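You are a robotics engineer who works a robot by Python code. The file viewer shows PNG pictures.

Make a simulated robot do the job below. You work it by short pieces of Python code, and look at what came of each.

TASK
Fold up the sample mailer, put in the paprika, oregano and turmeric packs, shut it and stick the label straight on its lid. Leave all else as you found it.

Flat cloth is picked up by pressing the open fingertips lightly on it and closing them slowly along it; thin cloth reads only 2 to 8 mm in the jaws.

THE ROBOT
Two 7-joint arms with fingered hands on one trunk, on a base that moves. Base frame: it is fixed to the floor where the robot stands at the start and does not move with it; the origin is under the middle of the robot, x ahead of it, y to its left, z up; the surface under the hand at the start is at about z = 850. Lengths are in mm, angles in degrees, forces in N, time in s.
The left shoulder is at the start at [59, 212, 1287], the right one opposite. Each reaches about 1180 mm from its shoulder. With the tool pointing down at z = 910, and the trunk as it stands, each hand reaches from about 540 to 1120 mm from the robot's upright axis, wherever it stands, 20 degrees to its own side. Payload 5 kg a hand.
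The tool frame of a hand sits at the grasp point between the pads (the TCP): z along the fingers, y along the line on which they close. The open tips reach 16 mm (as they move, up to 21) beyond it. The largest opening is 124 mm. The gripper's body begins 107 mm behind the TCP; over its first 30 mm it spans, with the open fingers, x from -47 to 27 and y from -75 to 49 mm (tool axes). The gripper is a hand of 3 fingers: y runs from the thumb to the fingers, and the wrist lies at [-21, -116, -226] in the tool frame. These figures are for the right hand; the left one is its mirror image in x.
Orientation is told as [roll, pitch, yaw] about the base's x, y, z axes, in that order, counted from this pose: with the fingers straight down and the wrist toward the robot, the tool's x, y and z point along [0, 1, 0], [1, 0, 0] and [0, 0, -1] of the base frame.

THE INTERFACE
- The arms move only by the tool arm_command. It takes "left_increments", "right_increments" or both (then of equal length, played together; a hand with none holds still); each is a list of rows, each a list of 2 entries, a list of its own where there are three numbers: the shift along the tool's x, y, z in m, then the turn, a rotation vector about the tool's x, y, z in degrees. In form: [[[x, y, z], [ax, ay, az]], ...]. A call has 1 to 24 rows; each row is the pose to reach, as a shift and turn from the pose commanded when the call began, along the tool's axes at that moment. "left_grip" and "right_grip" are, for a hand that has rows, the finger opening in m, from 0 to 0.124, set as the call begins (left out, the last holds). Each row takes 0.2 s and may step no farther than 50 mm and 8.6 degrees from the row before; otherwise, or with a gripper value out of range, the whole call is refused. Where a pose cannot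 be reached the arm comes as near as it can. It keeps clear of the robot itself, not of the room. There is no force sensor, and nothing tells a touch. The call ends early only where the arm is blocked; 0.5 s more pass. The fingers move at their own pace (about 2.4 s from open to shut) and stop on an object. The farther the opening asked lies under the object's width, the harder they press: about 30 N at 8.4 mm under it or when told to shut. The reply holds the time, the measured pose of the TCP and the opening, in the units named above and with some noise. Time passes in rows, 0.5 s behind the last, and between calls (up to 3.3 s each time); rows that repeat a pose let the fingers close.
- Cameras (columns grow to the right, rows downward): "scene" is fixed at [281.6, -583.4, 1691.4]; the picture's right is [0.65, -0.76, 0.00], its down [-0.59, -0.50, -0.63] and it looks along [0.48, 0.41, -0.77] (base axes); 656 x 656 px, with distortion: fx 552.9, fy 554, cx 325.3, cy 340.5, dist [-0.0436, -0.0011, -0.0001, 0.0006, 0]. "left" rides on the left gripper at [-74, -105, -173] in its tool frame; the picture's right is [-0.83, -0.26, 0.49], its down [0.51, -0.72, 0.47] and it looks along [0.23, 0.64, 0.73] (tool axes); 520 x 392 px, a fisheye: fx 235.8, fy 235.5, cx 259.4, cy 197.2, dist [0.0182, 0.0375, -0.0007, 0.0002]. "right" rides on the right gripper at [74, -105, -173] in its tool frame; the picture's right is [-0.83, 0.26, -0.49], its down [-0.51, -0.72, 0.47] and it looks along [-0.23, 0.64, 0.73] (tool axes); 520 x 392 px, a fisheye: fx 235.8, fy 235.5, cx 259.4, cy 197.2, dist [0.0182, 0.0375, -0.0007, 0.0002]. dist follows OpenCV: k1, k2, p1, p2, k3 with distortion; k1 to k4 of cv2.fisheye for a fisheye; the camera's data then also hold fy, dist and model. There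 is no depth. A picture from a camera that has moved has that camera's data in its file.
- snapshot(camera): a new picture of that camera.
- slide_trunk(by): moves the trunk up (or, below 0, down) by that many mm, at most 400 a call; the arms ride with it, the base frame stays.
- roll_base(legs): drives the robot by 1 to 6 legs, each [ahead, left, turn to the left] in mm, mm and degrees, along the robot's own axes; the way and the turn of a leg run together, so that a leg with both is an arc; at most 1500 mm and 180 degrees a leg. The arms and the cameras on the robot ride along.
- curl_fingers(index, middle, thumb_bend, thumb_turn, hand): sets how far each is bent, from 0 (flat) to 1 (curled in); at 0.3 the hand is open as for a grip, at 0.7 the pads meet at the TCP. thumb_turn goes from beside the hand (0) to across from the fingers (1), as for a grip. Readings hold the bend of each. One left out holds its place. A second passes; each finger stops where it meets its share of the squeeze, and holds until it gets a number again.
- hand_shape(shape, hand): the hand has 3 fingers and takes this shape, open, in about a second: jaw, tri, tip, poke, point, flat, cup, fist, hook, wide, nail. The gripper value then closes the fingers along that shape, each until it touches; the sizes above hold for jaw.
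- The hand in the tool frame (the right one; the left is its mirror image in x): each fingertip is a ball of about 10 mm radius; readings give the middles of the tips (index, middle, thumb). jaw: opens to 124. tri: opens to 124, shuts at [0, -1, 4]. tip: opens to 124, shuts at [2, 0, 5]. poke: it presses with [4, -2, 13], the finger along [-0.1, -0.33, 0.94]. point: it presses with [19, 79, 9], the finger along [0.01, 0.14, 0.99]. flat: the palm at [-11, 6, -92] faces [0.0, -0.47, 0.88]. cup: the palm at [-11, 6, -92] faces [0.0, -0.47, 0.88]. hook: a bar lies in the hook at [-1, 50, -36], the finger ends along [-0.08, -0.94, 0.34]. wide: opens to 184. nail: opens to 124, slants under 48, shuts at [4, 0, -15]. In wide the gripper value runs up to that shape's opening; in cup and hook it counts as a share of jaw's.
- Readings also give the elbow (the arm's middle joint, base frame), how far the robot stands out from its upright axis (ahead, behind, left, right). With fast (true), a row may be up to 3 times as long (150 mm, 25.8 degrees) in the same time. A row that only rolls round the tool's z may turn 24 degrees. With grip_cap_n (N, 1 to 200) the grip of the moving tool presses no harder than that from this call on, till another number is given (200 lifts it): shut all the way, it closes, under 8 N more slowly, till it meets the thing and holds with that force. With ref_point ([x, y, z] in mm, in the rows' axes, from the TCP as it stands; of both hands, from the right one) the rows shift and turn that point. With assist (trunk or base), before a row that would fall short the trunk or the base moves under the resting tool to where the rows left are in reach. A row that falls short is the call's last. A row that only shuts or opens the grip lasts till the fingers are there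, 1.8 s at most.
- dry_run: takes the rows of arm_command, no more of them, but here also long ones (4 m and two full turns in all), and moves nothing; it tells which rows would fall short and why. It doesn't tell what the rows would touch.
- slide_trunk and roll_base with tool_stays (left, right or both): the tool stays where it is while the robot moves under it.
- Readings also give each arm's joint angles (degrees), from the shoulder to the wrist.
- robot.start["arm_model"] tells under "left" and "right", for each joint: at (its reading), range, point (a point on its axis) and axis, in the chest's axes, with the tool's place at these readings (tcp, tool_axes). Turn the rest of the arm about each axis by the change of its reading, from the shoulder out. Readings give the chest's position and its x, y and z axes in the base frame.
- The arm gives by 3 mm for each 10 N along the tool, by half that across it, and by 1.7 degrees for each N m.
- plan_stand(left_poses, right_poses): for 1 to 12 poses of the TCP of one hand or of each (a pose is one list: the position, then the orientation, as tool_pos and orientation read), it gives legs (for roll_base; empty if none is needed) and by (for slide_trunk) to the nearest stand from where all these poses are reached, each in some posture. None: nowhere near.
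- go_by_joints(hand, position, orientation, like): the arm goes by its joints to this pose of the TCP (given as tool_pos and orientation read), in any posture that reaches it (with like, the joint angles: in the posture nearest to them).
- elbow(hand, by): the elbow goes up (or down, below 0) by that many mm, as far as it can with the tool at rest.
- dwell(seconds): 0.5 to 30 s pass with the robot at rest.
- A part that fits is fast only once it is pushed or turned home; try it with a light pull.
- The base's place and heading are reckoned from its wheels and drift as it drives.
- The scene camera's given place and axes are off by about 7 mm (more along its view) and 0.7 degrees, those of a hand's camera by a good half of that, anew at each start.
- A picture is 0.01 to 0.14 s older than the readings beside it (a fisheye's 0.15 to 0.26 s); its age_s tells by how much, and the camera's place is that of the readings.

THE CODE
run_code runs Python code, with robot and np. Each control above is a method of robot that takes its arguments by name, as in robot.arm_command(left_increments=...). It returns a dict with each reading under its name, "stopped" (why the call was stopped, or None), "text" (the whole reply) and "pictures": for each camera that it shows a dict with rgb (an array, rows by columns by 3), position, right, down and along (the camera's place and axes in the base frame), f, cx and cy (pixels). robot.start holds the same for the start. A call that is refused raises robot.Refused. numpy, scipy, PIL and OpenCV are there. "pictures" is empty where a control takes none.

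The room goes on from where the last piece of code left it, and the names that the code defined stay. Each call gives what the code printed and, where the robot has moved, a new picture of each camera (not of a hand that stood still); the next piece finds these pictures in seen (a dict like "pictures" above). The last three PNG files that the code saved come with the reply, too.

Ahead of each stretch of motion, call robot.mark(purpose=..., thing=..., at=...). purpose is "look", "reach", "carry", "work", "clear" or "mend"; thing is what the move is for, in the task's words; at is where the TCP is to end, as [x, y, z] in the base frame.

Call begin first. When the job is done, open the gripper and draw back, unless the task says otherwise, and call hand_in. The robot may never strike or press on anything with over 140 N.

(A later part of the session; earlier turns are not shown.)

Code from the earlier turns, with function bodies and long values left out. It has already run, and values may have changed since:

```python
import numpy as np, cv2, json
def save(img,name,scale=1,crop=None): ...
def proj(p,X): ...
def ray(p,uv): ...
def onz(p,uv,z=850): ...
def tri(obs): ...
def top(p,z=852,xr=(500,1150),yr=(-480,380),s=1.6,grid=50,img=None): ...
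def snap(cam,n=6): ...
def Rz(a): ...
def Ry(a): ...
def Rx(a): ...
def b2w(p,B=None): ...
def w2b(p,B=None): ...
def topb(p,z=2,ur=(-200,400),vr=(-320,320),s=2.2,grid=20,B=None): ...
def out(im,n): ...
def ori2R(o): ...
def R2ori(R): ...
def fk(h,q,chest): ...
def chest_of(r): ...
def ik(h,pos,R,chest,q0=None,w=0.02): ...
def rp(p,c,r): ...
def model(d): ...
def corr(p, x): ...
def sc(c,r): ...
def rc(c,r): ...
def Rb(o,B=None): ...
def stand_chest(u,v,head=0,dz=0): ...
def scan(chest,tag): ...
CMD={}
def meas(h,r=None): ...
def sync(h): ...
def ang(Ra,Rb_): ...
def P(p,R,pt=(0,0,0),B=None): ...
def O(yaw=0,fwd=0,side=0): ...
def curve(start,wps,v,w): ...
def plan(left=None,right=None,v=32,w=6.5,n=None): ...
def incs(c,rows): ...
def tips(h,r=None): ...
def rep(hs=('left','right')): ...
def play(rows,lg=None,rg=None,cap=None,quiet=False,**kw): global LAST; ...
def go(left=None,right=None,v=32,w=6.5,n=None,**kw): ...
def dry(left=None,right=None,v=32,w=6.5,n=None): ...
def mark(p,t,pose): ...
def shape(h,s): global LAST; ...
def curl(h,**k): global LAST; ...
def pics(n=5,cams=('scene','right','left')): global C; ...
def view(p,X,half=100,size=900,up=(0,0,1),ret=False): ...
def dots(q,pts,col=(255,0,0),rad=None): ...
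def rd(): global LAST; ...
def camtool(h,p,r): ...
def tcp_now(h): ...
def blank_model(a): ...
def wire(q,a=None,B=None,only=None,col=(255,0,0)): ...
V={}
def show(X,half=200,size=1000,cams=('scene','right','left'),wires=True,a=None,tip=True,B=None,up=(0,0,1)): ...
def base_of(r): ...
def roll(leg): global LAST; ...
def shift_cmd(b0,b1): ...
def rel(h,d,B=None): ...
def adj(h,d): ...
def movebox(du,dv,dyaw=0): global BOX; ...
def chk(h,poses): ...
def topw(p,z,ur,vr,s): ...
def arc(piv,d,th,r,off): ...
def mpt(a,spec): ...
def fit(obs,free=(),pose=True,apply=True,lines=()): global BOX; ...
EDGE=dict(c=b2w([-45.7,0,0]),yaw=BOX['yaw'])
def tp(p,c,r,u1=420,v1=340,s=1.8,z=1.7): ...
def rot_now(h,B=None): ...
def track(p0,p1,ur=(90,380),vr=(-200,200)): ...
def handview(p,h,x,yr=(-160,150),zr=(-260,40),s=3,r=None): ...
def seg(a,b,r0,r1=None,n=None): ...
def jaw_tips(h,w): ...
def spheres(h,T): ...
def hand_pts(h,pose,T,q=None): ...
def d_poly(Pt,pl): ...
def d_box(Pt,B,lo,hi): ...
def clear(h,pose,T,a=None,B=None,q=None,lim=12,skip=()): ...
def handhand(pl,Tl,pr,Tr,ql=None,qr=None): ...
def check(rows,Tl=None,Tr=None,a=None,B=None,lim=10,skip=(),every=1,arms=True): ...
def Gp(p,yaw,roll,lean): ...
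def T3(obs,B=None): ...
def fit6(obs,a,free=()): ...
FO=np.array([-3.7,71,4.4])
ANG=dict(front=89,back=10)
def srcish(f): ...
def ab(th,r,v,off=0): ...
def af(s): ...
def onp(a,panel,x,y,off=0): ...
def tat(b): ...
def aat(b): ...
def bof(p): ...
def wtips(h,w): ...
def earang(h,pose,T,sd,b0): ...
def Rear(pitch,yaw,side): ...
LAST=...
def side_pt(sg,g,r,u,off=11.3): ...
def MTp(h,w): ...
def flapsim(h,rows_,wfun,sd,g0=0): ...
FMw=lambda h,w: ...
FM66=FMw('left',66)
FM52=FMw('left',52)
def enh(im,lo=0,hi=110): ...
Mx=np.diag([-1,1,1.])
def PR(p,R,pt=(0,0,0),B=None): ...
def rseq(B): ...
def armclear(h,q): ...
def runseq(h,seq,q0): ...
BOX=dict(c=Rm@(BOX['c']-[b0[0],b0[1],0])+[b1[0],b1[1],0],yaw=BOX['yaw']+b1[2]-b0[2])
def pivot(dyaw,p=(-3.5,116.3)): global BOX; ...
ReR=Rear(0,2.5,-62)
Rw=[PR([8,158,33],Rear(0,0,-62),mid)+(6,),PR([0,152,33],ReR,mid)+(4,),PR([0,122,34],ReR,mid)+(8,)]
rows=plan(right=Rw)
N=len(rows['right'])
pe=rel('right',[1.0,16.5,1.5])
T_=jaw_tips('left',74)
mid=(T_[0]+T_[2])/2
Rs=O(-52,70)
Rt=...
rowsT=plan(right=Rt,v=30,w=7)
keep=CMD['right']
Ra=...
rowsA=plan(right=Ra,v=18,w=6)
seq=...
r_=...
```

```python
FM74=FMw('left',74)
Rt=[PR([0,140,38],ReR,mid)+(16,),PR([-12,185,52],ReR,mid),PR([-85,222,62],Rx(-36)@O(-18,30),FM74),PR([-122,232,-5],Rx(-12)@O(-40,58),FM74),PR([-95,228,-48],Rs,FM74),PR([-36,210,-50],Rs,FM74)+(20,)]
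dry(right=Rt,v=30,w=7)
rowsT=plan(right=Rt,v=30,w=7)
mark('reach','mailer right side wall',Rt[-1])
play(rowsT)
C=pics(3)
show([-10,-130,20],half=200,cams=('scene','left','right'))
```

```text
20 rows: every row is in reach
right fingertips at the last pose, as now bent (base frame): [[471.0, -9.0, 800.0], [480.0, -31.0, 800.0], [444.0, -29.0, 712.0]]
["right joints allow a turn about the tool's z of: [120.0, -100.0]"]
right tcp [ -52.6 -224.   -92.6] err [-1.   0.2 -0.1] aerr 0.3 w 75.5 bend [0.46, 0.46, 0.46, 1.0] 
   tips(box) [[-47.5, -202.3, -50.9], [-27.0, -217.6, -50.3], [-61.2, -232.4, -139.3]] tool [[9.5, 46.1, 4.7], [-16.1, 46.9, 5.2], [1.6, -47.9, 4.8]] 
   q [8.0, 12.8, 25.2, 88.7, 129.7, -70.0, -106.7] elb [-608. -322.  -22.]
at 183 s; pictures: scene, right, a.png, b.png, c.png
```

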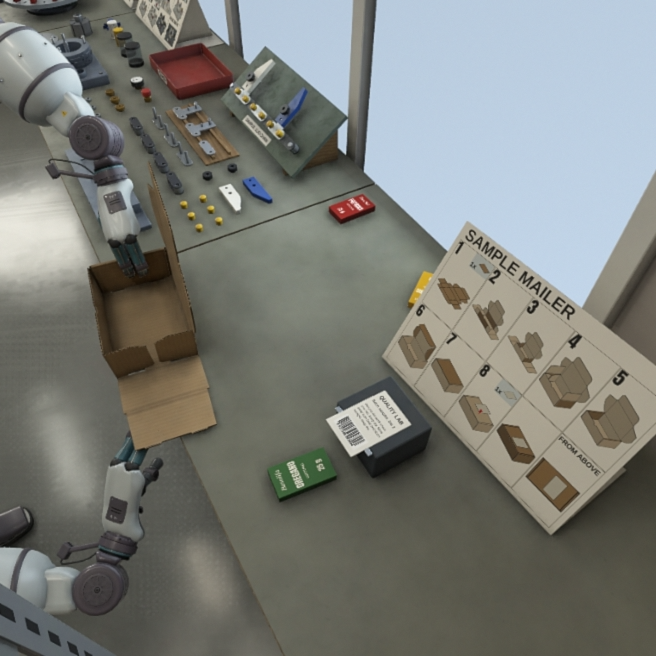

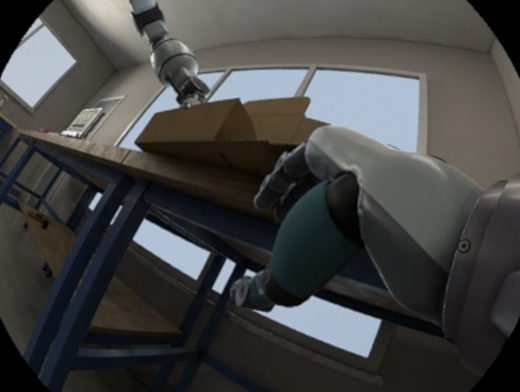

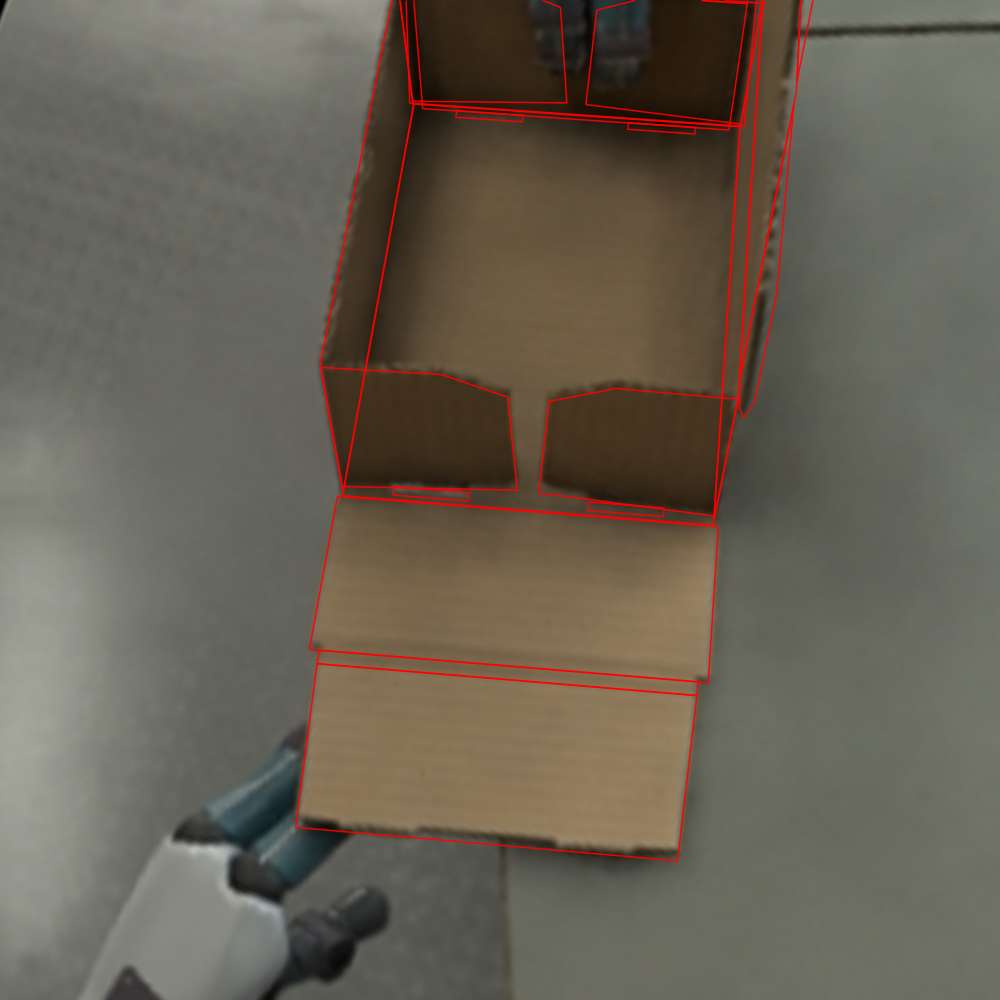

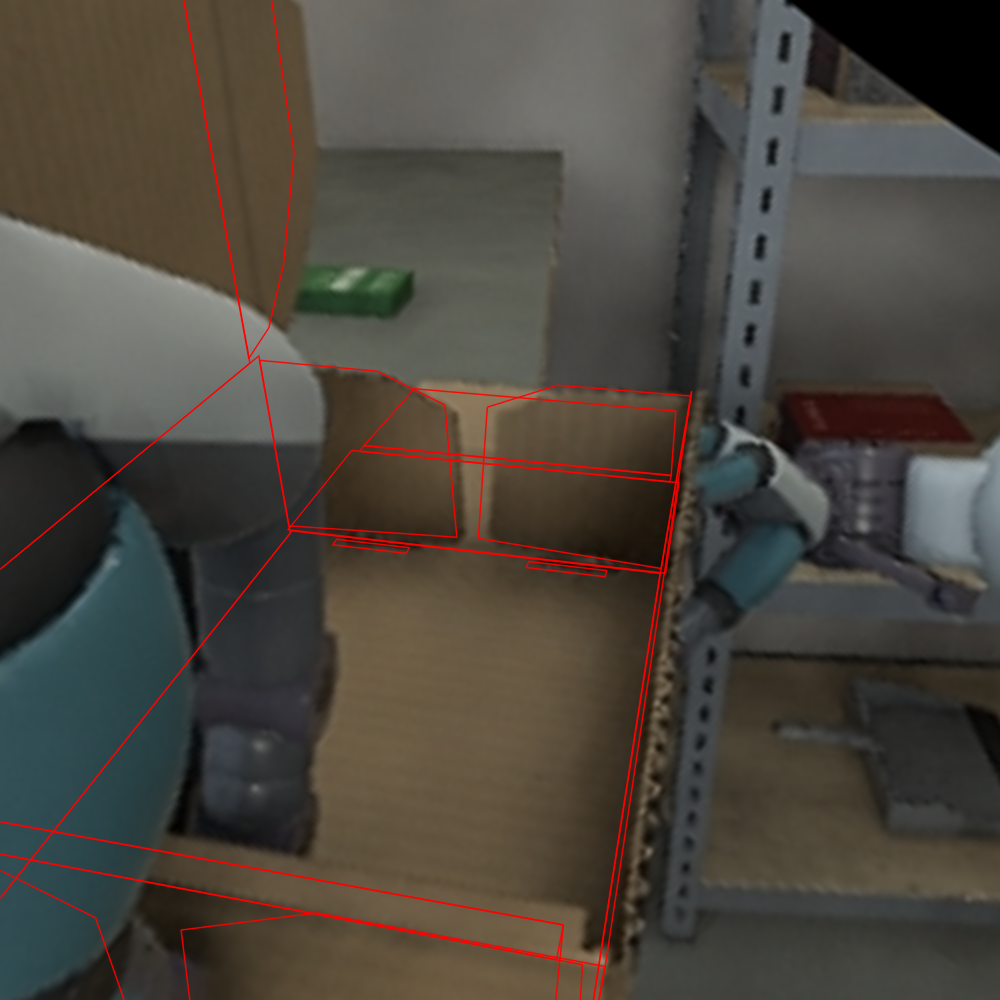

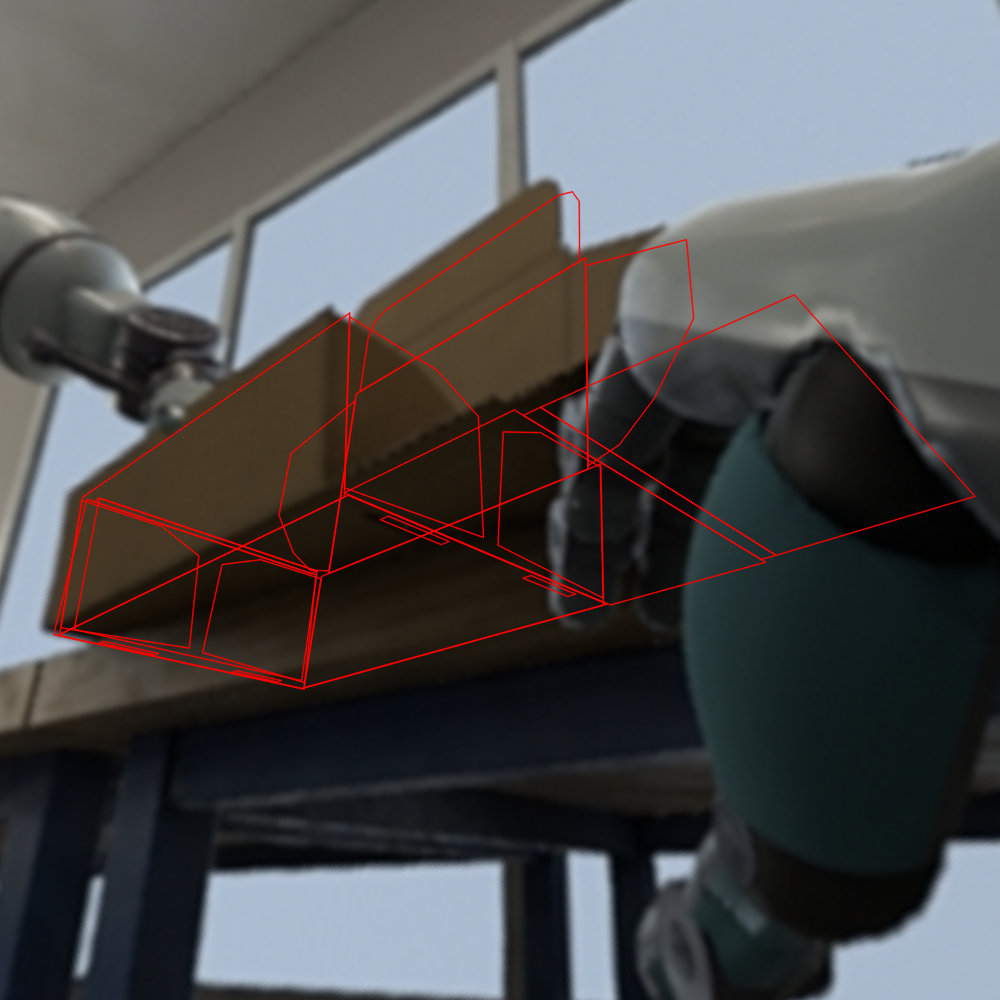

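```python
Ra=[PR([-35,211,-18],Rx(4)@O(-52,70),FM74),PR([-33,216,18],Rx(9)@O(-53,70),FM74),PR([-29,217,56],Rx(14)@O(-56,69),FM74),
    PR(side_pt(1,54,130,-22,15),Rx(15)@O(-65,64),FM74),PR(side_pt(1,72,138,-12,12.5),Rx(8)@O(-80,55),FM74),PR(side_pt(1,89,140,-5,11.5),O(-90,46),FM74)]
rowsA=plan(right=Ra,v=18,w=6)
check(rowsA,Tr=jaw_tips('right',75),a=False,lim=12,every=2)
mark('work','mailer right side wall',Ra[-1])
play(rowsA); rep(['left'])
C=pics(3); ANG.update(oR=82,sR=6,iR=6)
show([0,-110,70],half=170,cams=('scene','left','right'))
```

```text
2  r:[(12, 'middle_tip', 'table')]
14 rows checked; q end {'right': [29.0, 43.0, 5.0, 99.0, 123.0, -79.0, -73.0]}
["right joints allow a turn about the tool's z of: [70.0, -120.0]"]
right tcp [  -7.6 -170.5  109.5] err [ 0.9 -0.8 -1.1] aerr 0.1 w 76.4 bend [0.46, 0.45, 0.45, 1.0] 
   tips(box) [[-17.0, -135.1, 139.4], [8.9, -133.6, 139.9], [-9.3, -200.3, 71.7]] tool [[9.5, 46.1, 4.7], [-16.4, 47.5, 5.4], [1.6, -47.9, 4.8]] 
   q [28.3, 43.6, 4.0, 98.7, 123.8, -77.8, -73.4] elb [-410. -498.   95.]
left tcp [ -4.2 115.9  42.7] err [1.  0.5 0.6] aerr 0.2 w 4.4 bend [0.69, 0.7, 0.68, 1.0] 
   tips(box) [[-9.6, 104.7, 39.3], [11.8, 108.4, 39.6], [-6.5, 129.5, 39.5]] tool [[-6.3, 10.4, 4.0], [15.3, 8.7, 3.5], [-1.0, -13.9, 2.5]] 
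   q [124.6, 28.9, -128.8, 98.2, -36.6, 28.9, 111.7] elb [-248.  516.  503.]
at 187 s; pictures: scene, right, left, a.png, b.png, c.png
```

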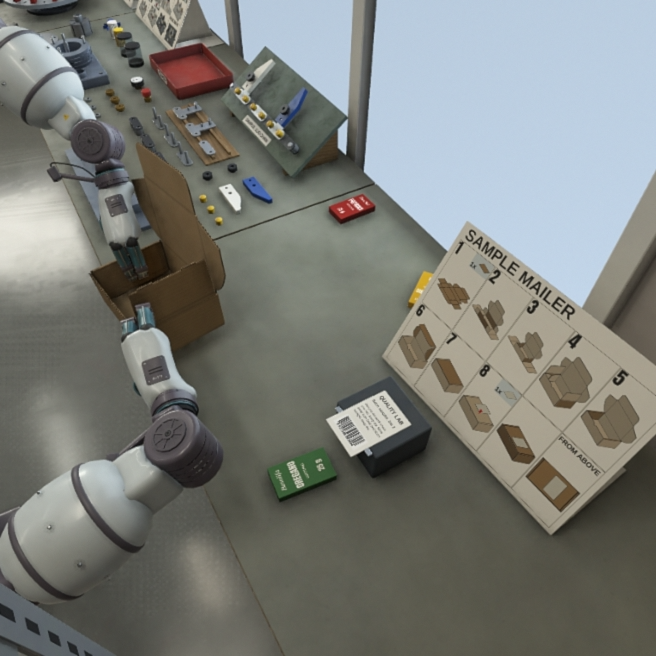

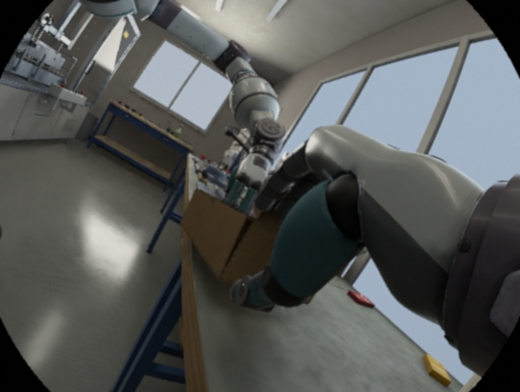

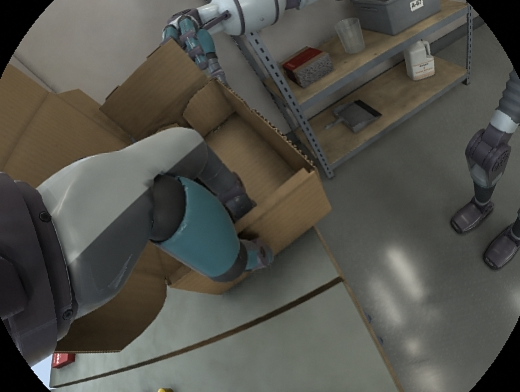

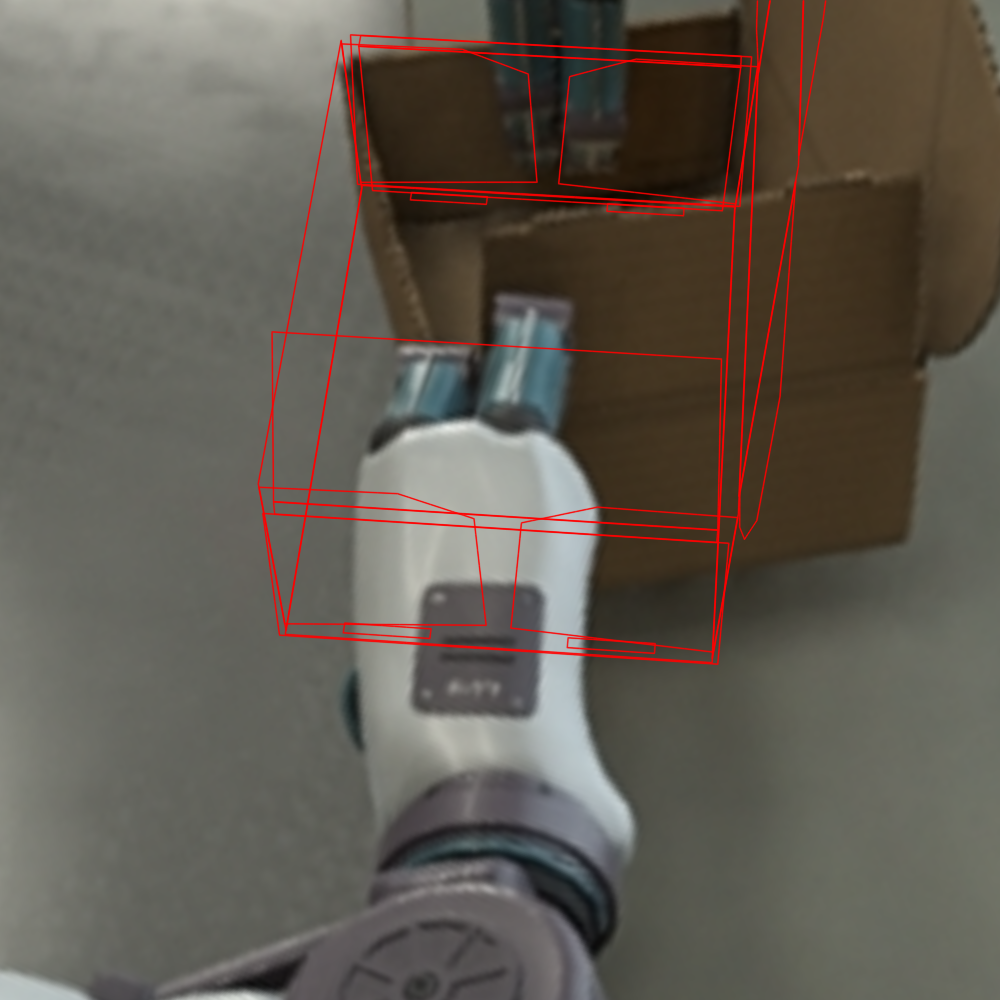

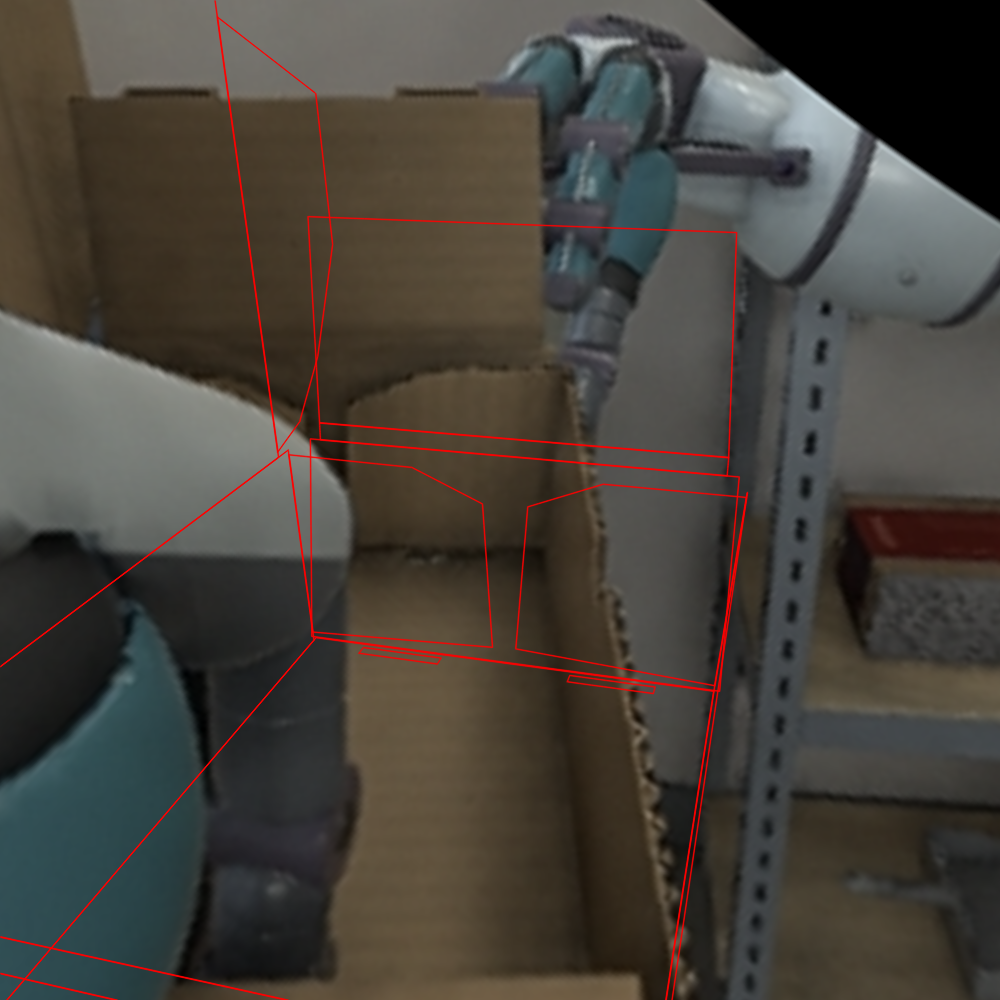

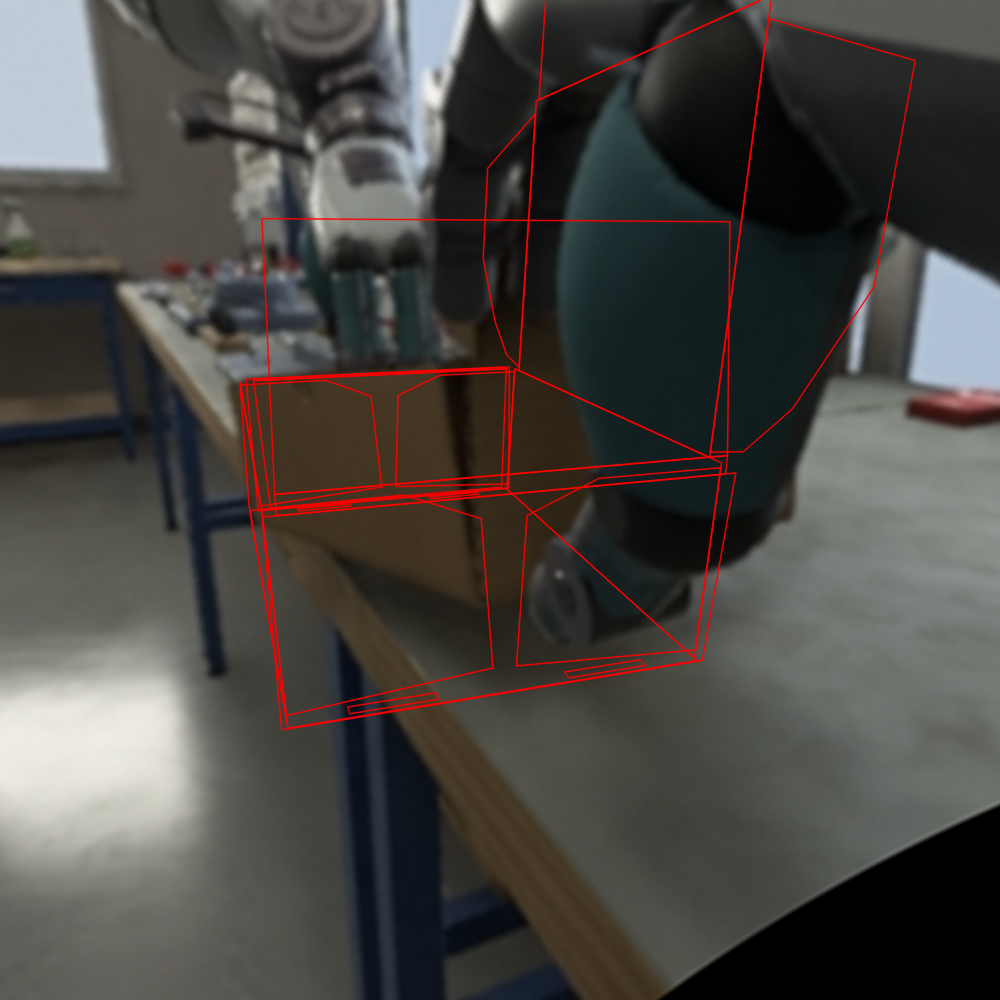

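```python
print([mpt(ANG,s).round().tolist() for s in [('oR',0),('oR',1),('oR',2),('oR',3),('iR',1),('iR',2),('oL',1),('oL',2),('front',1)]])
```

```text
[[78.0, -120.0, 1.0], [78.0, -130.0, 78.0], [-78.0, -130.0, 78.0], [-78.0, -120.0, 1.0], [71.0, -125.0, 160.0], [-71.0, -125.0, 160.0], [-78.0, 120.0, 79.0], [78.0, 120.0, 79.0], [-81.0, -117.0, 78.0]]
at 187 s; pictures: none, as the robot has not moved
```

```python
obs=[('scene',(907,541),('oR',0)),('scene',(928,370),('oR',1)),('scene',(920,177),('iR',1)),('scene',(483,240),('iR',2)),('scene',(341,60),('oL',1)),('scene',(742,17),('oL',2)),
     ('left',(70,97),('iR',1)),('left',(540,100),('iR',2)),('left',(545,550),('base',-75,-116)),('left',(572,368),('front',1)),('right',(482,606),('oR',3)),('right',(455,372),('front',1)),('right',(243,383),('front',2))]
aa,Rm,t=fit6(obs,ANG,free=('oR','sR'))
for s in [('oR',0),('oR',3),('oL',0),('oL',3)]: print(s,(Rm@mpt(aa,s)+t).round(1))
```

```text
pos [32.2 -0.5 20.2] rpy [-9.5  0.1 15.5] {'oR': np.float64(85.9), 'sR': np.float64(-7.1)} [2.5 3.5 1.7 3.7 2.  2.  2.4 3.3 3.2 3.7 2.6 1.4 1.6]
('oR', 0) [138.8 -93.1  40.8]
('oR', 3) [ -11.6 -134.7   41.1]
('oL', 0) [-74.5  92.5   1.9]
('oL', 3) [ 75.8 134.1   1.6]
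at 187 s; pictures: none, as the robot has not moved
```

```python
BOX=dict(c=b2w([32.5,-1.8,0]),yaw=BOX['yaw']+15.5); ANG.update(oR=58,sR=2,iR=2)
print(w2b(tips('right')).round(),w2b(tips('left')).round(),R2ori(rot_now('left')))
Rw=[PR([-60,165,138],O(-76,46),FM74)+(14,),PR([-42,222,110],O(-82,48),FM74)+(20,)]
rows=plan(right=Rw); check(rows,Tr=jaw_tips('right',75),a=False,lim=25)
mark('mend','mailer right side wall',Rw[-1])
play(rows)
pl=P([-3.5,100,46],O(-90,1))
rows=plan(left=[P(w2b(CMD['left'][0])+[0,0,1],rot_now('left'))+(0.4,),pl+(2.5,)]); print(len(rows['left']))
mark('mend','sample mailer',pl)
play(rows,lg=124,cap=200)
C=pics(3)
show([0,-20,50],half=240,cams=('scene','left','right'))
```

```text
[[ -83. -115.  139.]
 [ -58. -121.  140.]
 [ -93. -180.   72.]] [[-12. 114.  39.]
 [  9. 112.  40.]
 [ -2. 137.  39.]] [   0.           -3.         -100.48530673]
7 rows checked; q end {'right': [42.0, 44.0, -1.0, 73.0, 127.0, -98.0, -84.0]}
["right joints allow a turn about the tool's z of: [250.0, -80.0]"]
right tcp [ -49.6 -256.4   77.2] err [ 0.7 -0.1 -1.2] aerr 0.4 w 75.1 bend [0.46, 0.46, 0.45, 1.0] 
   tips(box) [[-54.1, -221.2, 108.5], [-28.9, -224.5, 109.4], [-55.3, -284.1, 38.2]] tool [[9.5, 46.1, 4.7], [-15.9, 47.0, 4.4], [1.6, -47.9, 4.8]] 
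   q [42.0, 43.8, -1.0, 73.0, 127.5, -97.6, -84.5] elb [-481. -364.  120.]
12
["left joints allow a turn about the tool's z of: [340.0, -10.0]"]
left tcp [ -1.  100.   46.9] err [ 2.5 -0.   0.9] aerr 0.4 w 123.1 bend [0.3, 0.3, 0.3, 0.97] 
   tips(box) [[-10.4, 30.2, 44.1], [13.4, 29.0, 43.3], [-0.5, 171.2, 43.2]] tool [[-9.0, 69.8, 4.3], [14.9, 70.8, 5.0], [0.1, -71.3, 2.2]] 
   q [130.4, 23.5, -135.7, 100.9, -35.8, 18.2, 123.7] elb [-129.  531.  549.]
at 194 s; pictures: scene, right, left, a.png, b.png, c.png
```

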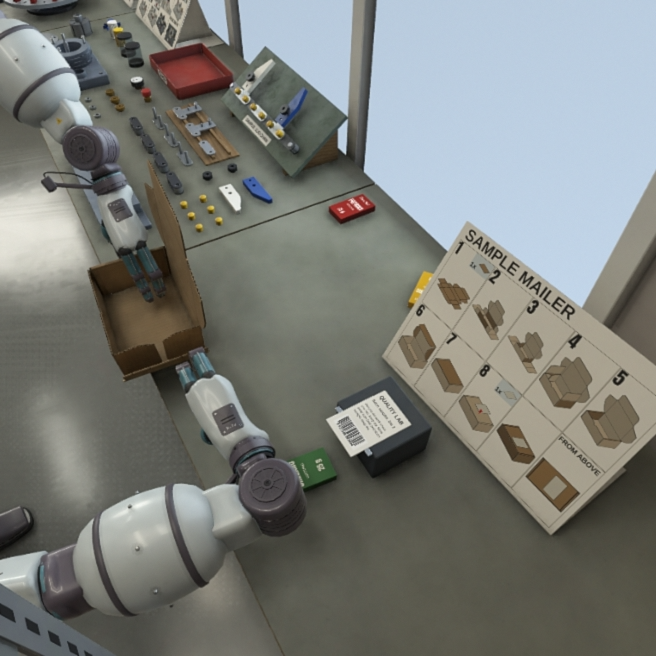

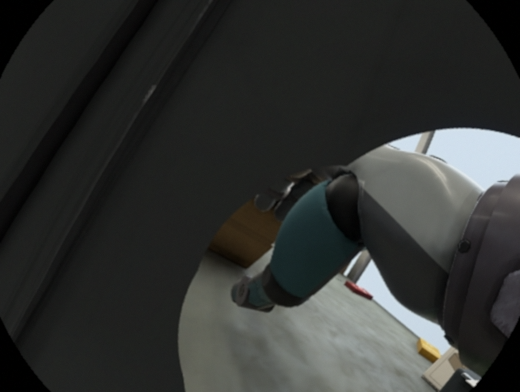

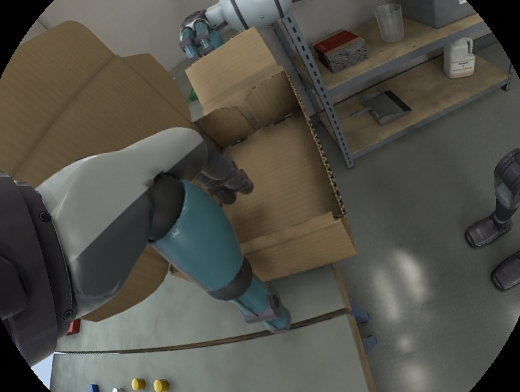

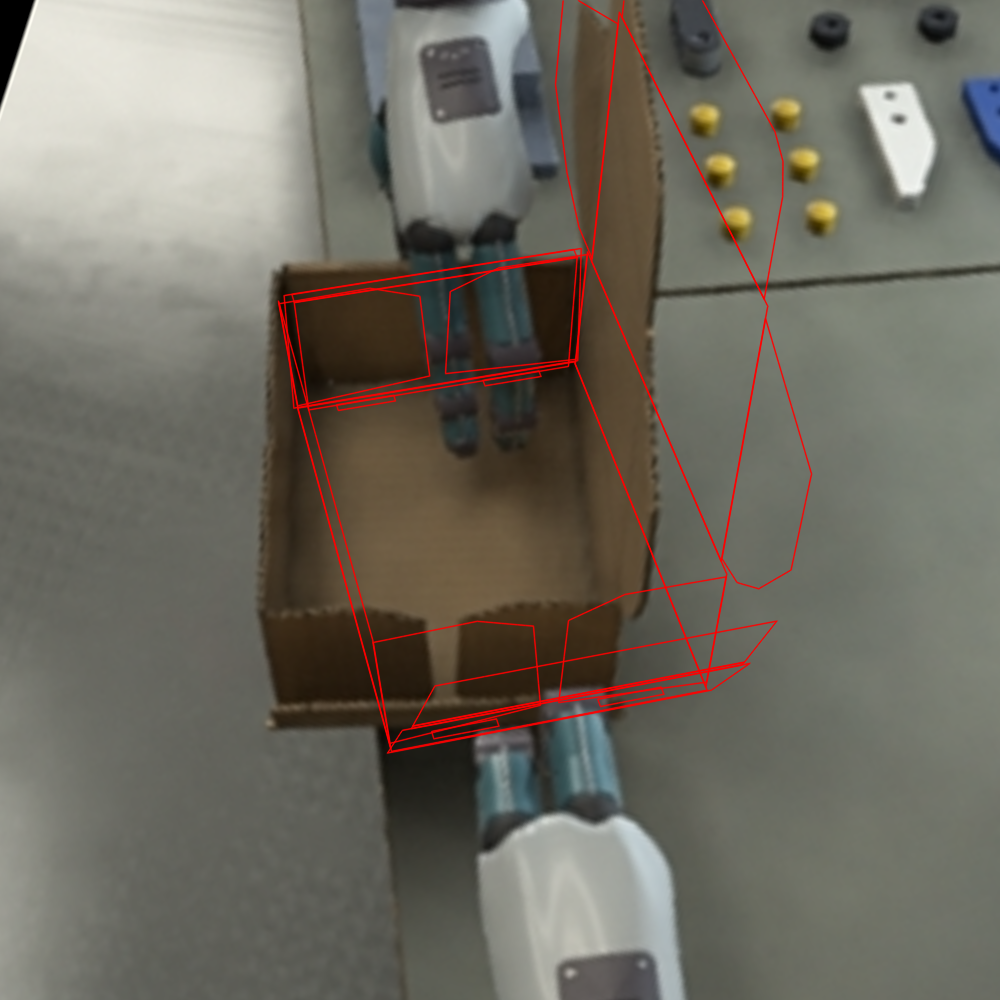

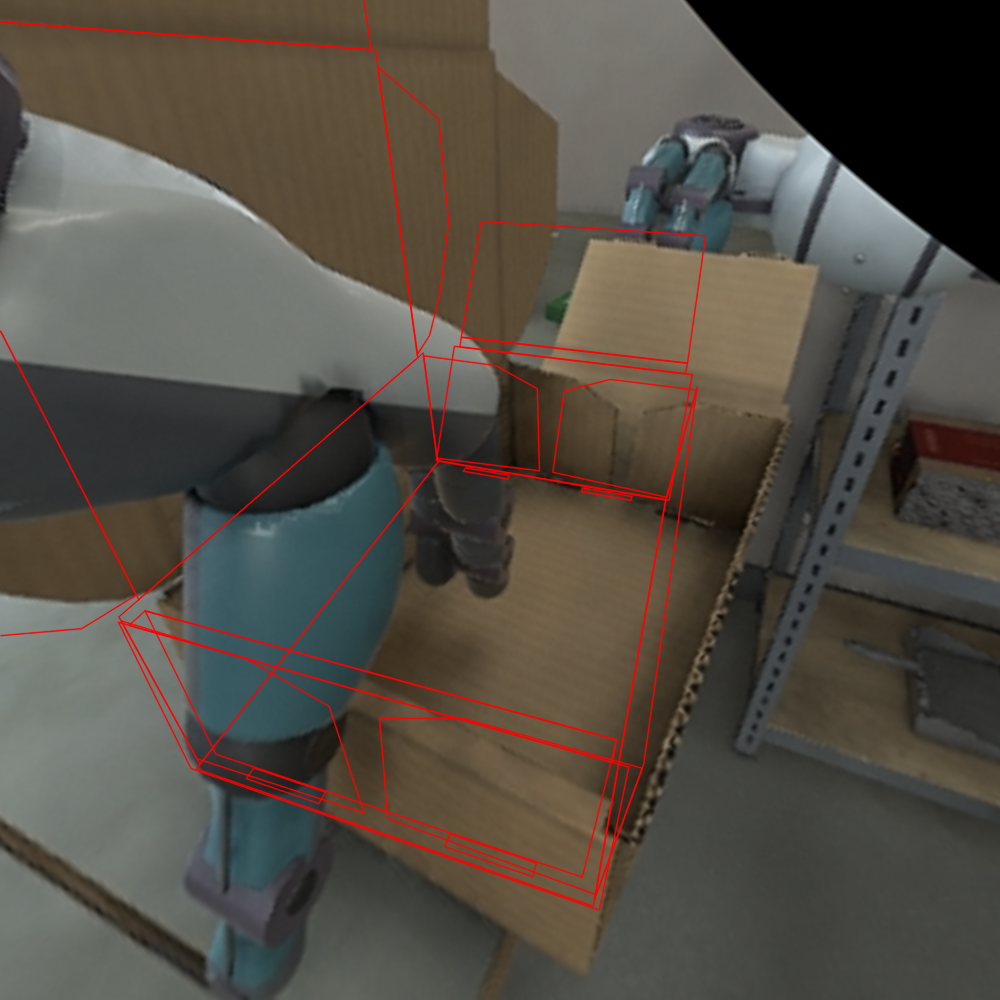

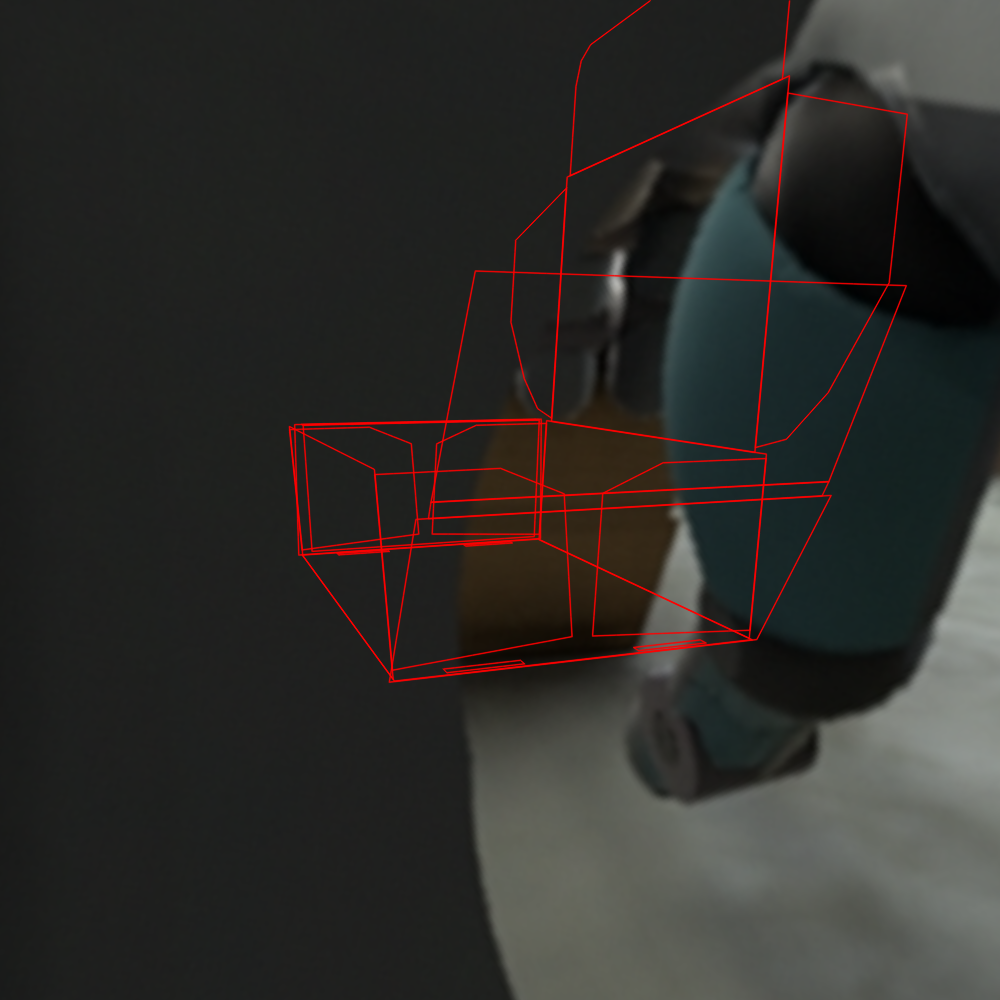

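```python
Vo=dict(V); pivot(-12)
fit([(Vo['scene'],(280,268),('oL',1)),(Vo['scene'],(260,612),('front',1)),(Vo['scene'],(622,603),('back',2)),(Vo['scene'],(270,726),('iR',2)),(Vo['scene'],(425,618),('fR',2)),(Vo['scene'],(433,698),('fR',1)),(Vo['scene'],(462,622),('bR',2)),(Vo['scene'],(457,700),('bR',1)),
     (Vo['left'],(592,241),('iR',1)),(Vo['left'],(820,266),('iR',2))],free=('oR','fR','bR'))
print(w2b(tips('right')).round(),w2b(tips('left')).round(),R2ori(rot_now('left')),R2ori(rot_now('right')))
print('table edge in box', [w2b(b2w([0,v,0],EDGE)).round() for v in (-100,0,200)],BOX['yaw'])
show([0,-20,50],half=240,cams=('scene','left'))
```

```text
move [-0.6  5.5  0.4] {'oR': np.float64(49.7), 'fR': np.float64(95.0), 'bR': np.float64(93.6)} res [0.6 1.4 1.5 1.2 0.5 1.1 0.8 1.1 1.6 1.9] []
[[  16. -230.  108.]
 [  42. -228.  109.]
 [  28. -292.   38.]] [[  8.  25.  44.]
 [ 32.  29.  43.]
 [-10. 165.  43.]] [ 6.36110936e-15 -1.00000000e+00 -7.83599725e+01] [  0.         -48.          93.64002749]
table edge in box [array([ -28., -180.,    0.]), array([-36., -80.,   0.]), array([-51., 119.,   0.])] -24.00583973227479
at 194 s; pictures: a.png, b.png
```

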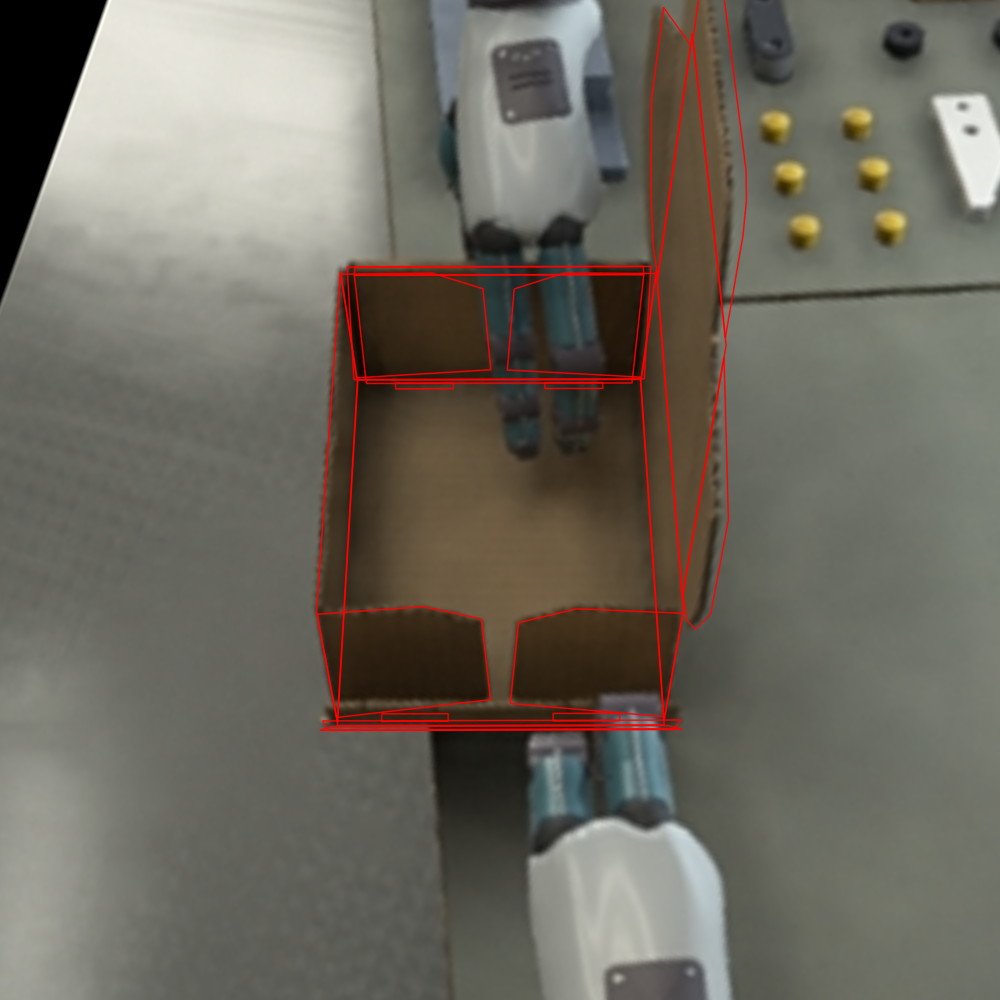

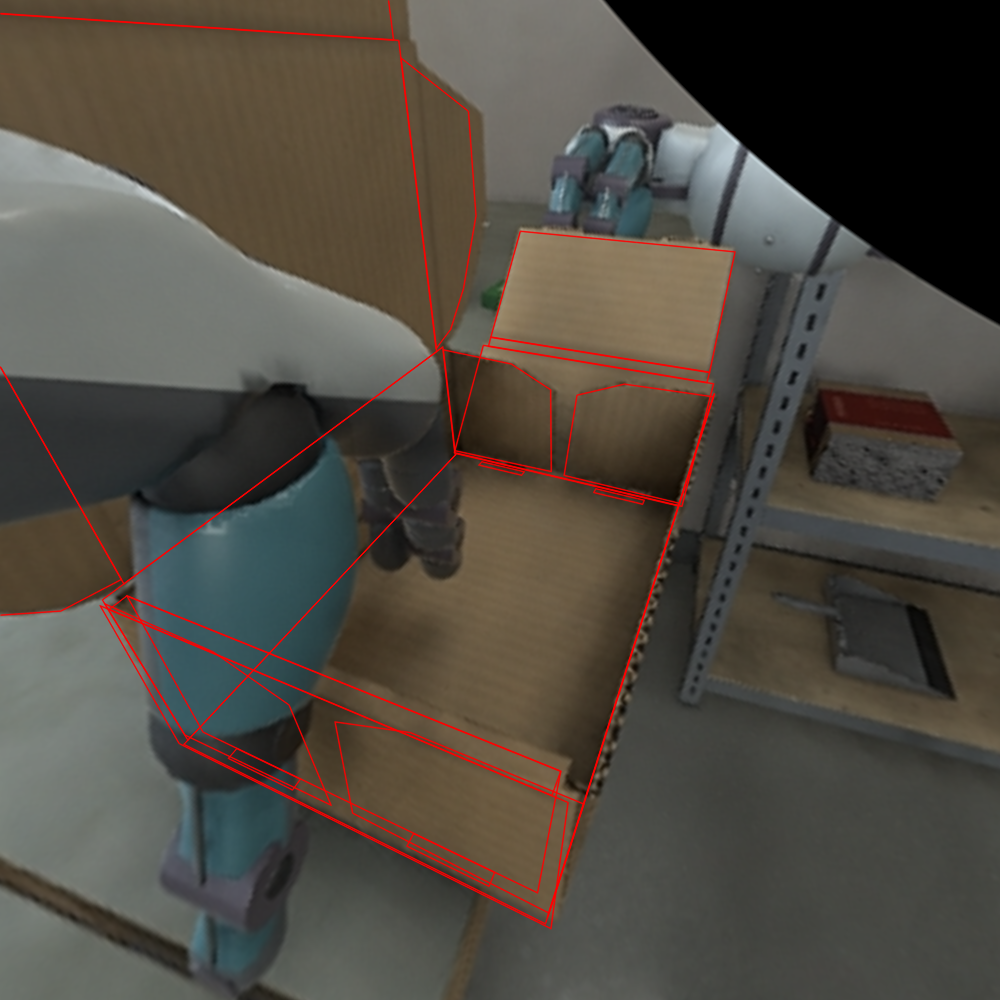

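```python
FOl=Mx@FO
Rl=O(-82,-3)
Lw=[P([15,30,15],Rl,FOl)+(10,),P([15,30,0],Rl,FOl)+(5,)]
Rw=[PR([0,226,104],O(-88,48),FM52)]
rows=plan(left=Lw,right=Rw); check(rows,Tr=jaw_tips('right',52),lim=10,skip=('base',))
pl=P([15,30,12],O(-82,0),FOl); print(clear('left',pl,LAST['left_fingertips'],lim=15))
T52r=jaw_tips('right',52)
Rc=[PR(side_pt(1,58,138,0,11.5),O(-88,48),FM52),PR(side_pt(1,74,140,0,11.5),O(-89,47),FM52)]+[PR([0,v_,h_],O(-90,L),FM52) for v_,h_,L in [(134,141,46),(119,139,46),(100,134,43),(79,118,35),(66.5,95,25),(66.5,73,24)]]
for p in Rc[-3:]+[PR([-3.5,113,38],O(-90,3))]: print(handhand(pl,LAST['left_fingertips'],p,T52r))
for r_ in runseq('right',[('w',Rw[0])]+[('c%d'%i,p) for i,p in enumerate(Rc)]+[('pinch',PR([-3.5,120,38],O(-90,3)))],LAST['right_joint angles']): print(r_)
```

```text
0  r:[(5, 'middle', 'iR'), (7, 'index', 'iR')]
1  r:[(4, 'middle', 'iR'), (5, 'index', 'iR')]
2  l:[(3, 'middle_tip', 'table'), (4, 'index_tip', 'table')] r:[(2, 'middle', 'iR'), (3, 'index', 'iR')]
3  l:[(-3, 'middle_tip', 'table'), (-2, 'index_tip', 'table'), (7, 'index', 'table'), (7, 'middle', 'table')] r:[(1, 'index', 'iR'), (1, 'middle', 'iR')]
4  l:[(-7, 'middle_tip', 'table'), (-6, 'index_tip', 'table'), (2, 'index', 'table'), (2, 'middle', 'table')] r:[(-1, 'index', 'iR'), (-1, 'middle', 'iR'), (9, 'index_tip', 'iR'), (9, 'middle_tip', 'iR')]
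5  l:[(-10, 'middle_tip', 'table'), (-9, 'index_tip', 'table'), (0, 'index', 'table'), (0, 'middle', 'table')] r:[(-3, 'index', 'iR'), (-2, 'middle', 'iR'), (8, 'index_tip', 'iR'), (8, 'middle_tip', 'iR')]
6 rows checked; q end {'left': [128.0, 20.0, -138.0, 98.0, -37.0, 20.0, 123.0], 'right': [32.0, 45.0, 5.0, 84.0, 128.0, -89.0, -82.0]}
[(-1, 'index_tip', 'base'), (-1, 'middle_tip', 'base'), (2, 'middle_tip', 'table'), (3, 'index_tip', 'table'), (5, 'thumb_tip', 'table'), (8, 'index', 'base'), (8, 'middle', 'base'), (10, 'thumb', 'oL'), (10, 'thumb', 'sL'), (12, 'index', 'table'), (12, 'middle', 'table'), (12, 'thumb', 'table')]
(105, 'middle', 'middle_tip')
(85, 'middle', 'middle_tip')
(77, 'middle', 'middle')
(70, 'middle', 'middle')
('w', 0, 72, [32, 45, 5, 84, 128, -89, -81], [-470, -359, 107])
('c0', 0, 89, [32, 44, 4, 87, 127, -87, -80], [-470, -355, 103])
('c1', 0, 99, [33, 44, 3, 91, 126, -85, -76], [-461, -352, 103])
('c2', 0, 104, [35, 43, 0, 94, 124, -82, -73], [-450, -345, 100])
('c3', 0, 113, [35, 42, -1, 95, 123, -81, -73], [-448, -340, 96])
('c4', 0, 113, [36, 42, -3, 97, 120, -79, -71], [-443, -340, 99])
('c5', 0, 105, [38, 44, -7, 100, 113, -78, -67], [-432, -348, 111])
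('c6', 0, 97, [42, 46, -13, 103, 105, -77, -61], [-417, -356, 126])
('c7', 0, 99, [41, 45, -13, 102, 104, -77, -63], [-420, -354, 122])
('pinch', 0, 87, [48, 49, -23, 105, 88, -82, -52], [-389, -366, 153])
at 194 s; pictures: none, as the robot has not moved
```

```python
Rw=[PR([0,229,101],O(-88,52),FM52)]
rows=plan(left=Lw,right=Rw)
mark('mend','sample mailer',Lw[-1])
play(rows,rg=52)
Rc=[PR(side_pt(1,58,134,0,12),O(-88,53),FM52),PR(side_pt(1,74,138,0,11.5),O(-89,50),FM52)]+[PR([0,v_,h_],O(-90,L),FM52) for v_,h_,L in [(134,140,47),(119,139,46)]]
rows=plan(right=Rc,v=15,w=5)
mark('work','mailer right side wall',Rc[-1])
play(rows); rep(['left'])
C=pics(3); ANG.update(oR=87,sR=7,iR=7)
show([0,-80,70],half=190,cams=('scene','left','right'))
```

```text
["left joints allow a turn about the tool's z of: [330.0, -10.0]", "right joints allow a turn about the tool's z of: [100.0, -90.0]"]
left tcp [  1.4 100.3  18.2] err [-0.1  0.8 10.1] aerr 2.6 w 122.9 bend [0.3, 0.31, 0.3, 0.97] 
   tips(box) [[1.8, 30.0, 13.2], [25.6, 32.2, 12.7], [-8.1, 171.0, 16.6]] tool [[-9.0, 69.8, 4.3], [14.9, 70.8, 5.0], [0.1, -71.3, 2.2]] 
   q [127.4, 22.4, -135.5, 98.1, -36.9, 20.3, 120.2] elb [-196.  487.  527.]
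right tcp [  -3.7 -254.6   73.9] err [ 0.7  0.4 -1.8] aerr 0.3 w 51.5 bend [0.53, 0.53, 0.53, 1.0] 
   tips(box) [[-10.2, -228.3, 98.8], [11.7, -228.9, 99.5], [-4.2, -273.6, 42.6]] tool [[7.6, 35.6, 5.1], [-14.3, 36.4, 4.8], [-0.4, -36.4, 4.3]] 
   q [32.2, 43.3, 4.8, 80.9, 130.6, -90.5, -83.6] elb [-432. -458.  103.]
["right joints allow a turn about the tool's z of: [70.0, -110.0]"]
right tcp [  -3.4 -149.1  116.3] err [ 0.1 -1.5 -0.3] aerr 0.4 w 51.7 bend [0.53, 0.53, 0.53, 1.0] 
   tips(box) [[-11.4, -121.2, 138.4], [12.6, -121.6, 137.6], [-3.1, -171.2, 87.1]] tool [[8.1, 35.3, 4.8], [-15.9, 34.5, 5.2], [-0.4, -36.4, 4.3]] 
   q [35.2, 42.4, -1.0, 94.2, 123.6, -80.9, -73.7] elb [-414. -448.   99.]
left tcp [  1.8 100.8  18.4] err [ 0.3  1.3 10.3] aerr 2.6 w 123.2 bend [0.3, 0.3, 0.3, 0.97] 
   tips(box) [[2.2, 30.5, 13.4], [26.7, 32.7, 12.6], [-7.7, 171.5, 16.8]] tool [[-9.0, 69.8, 4.3], [15.5, 70.9, 5.3], [0.1, -71.3, 2.2]] 
   q [127.3, 22.4, -135.6, 98.1, -36.9, 20.3, 120.2] elb [-198.  487.  527.]
at 199 s; pictures: scene, right, left, a.png, b.png, c.png
```

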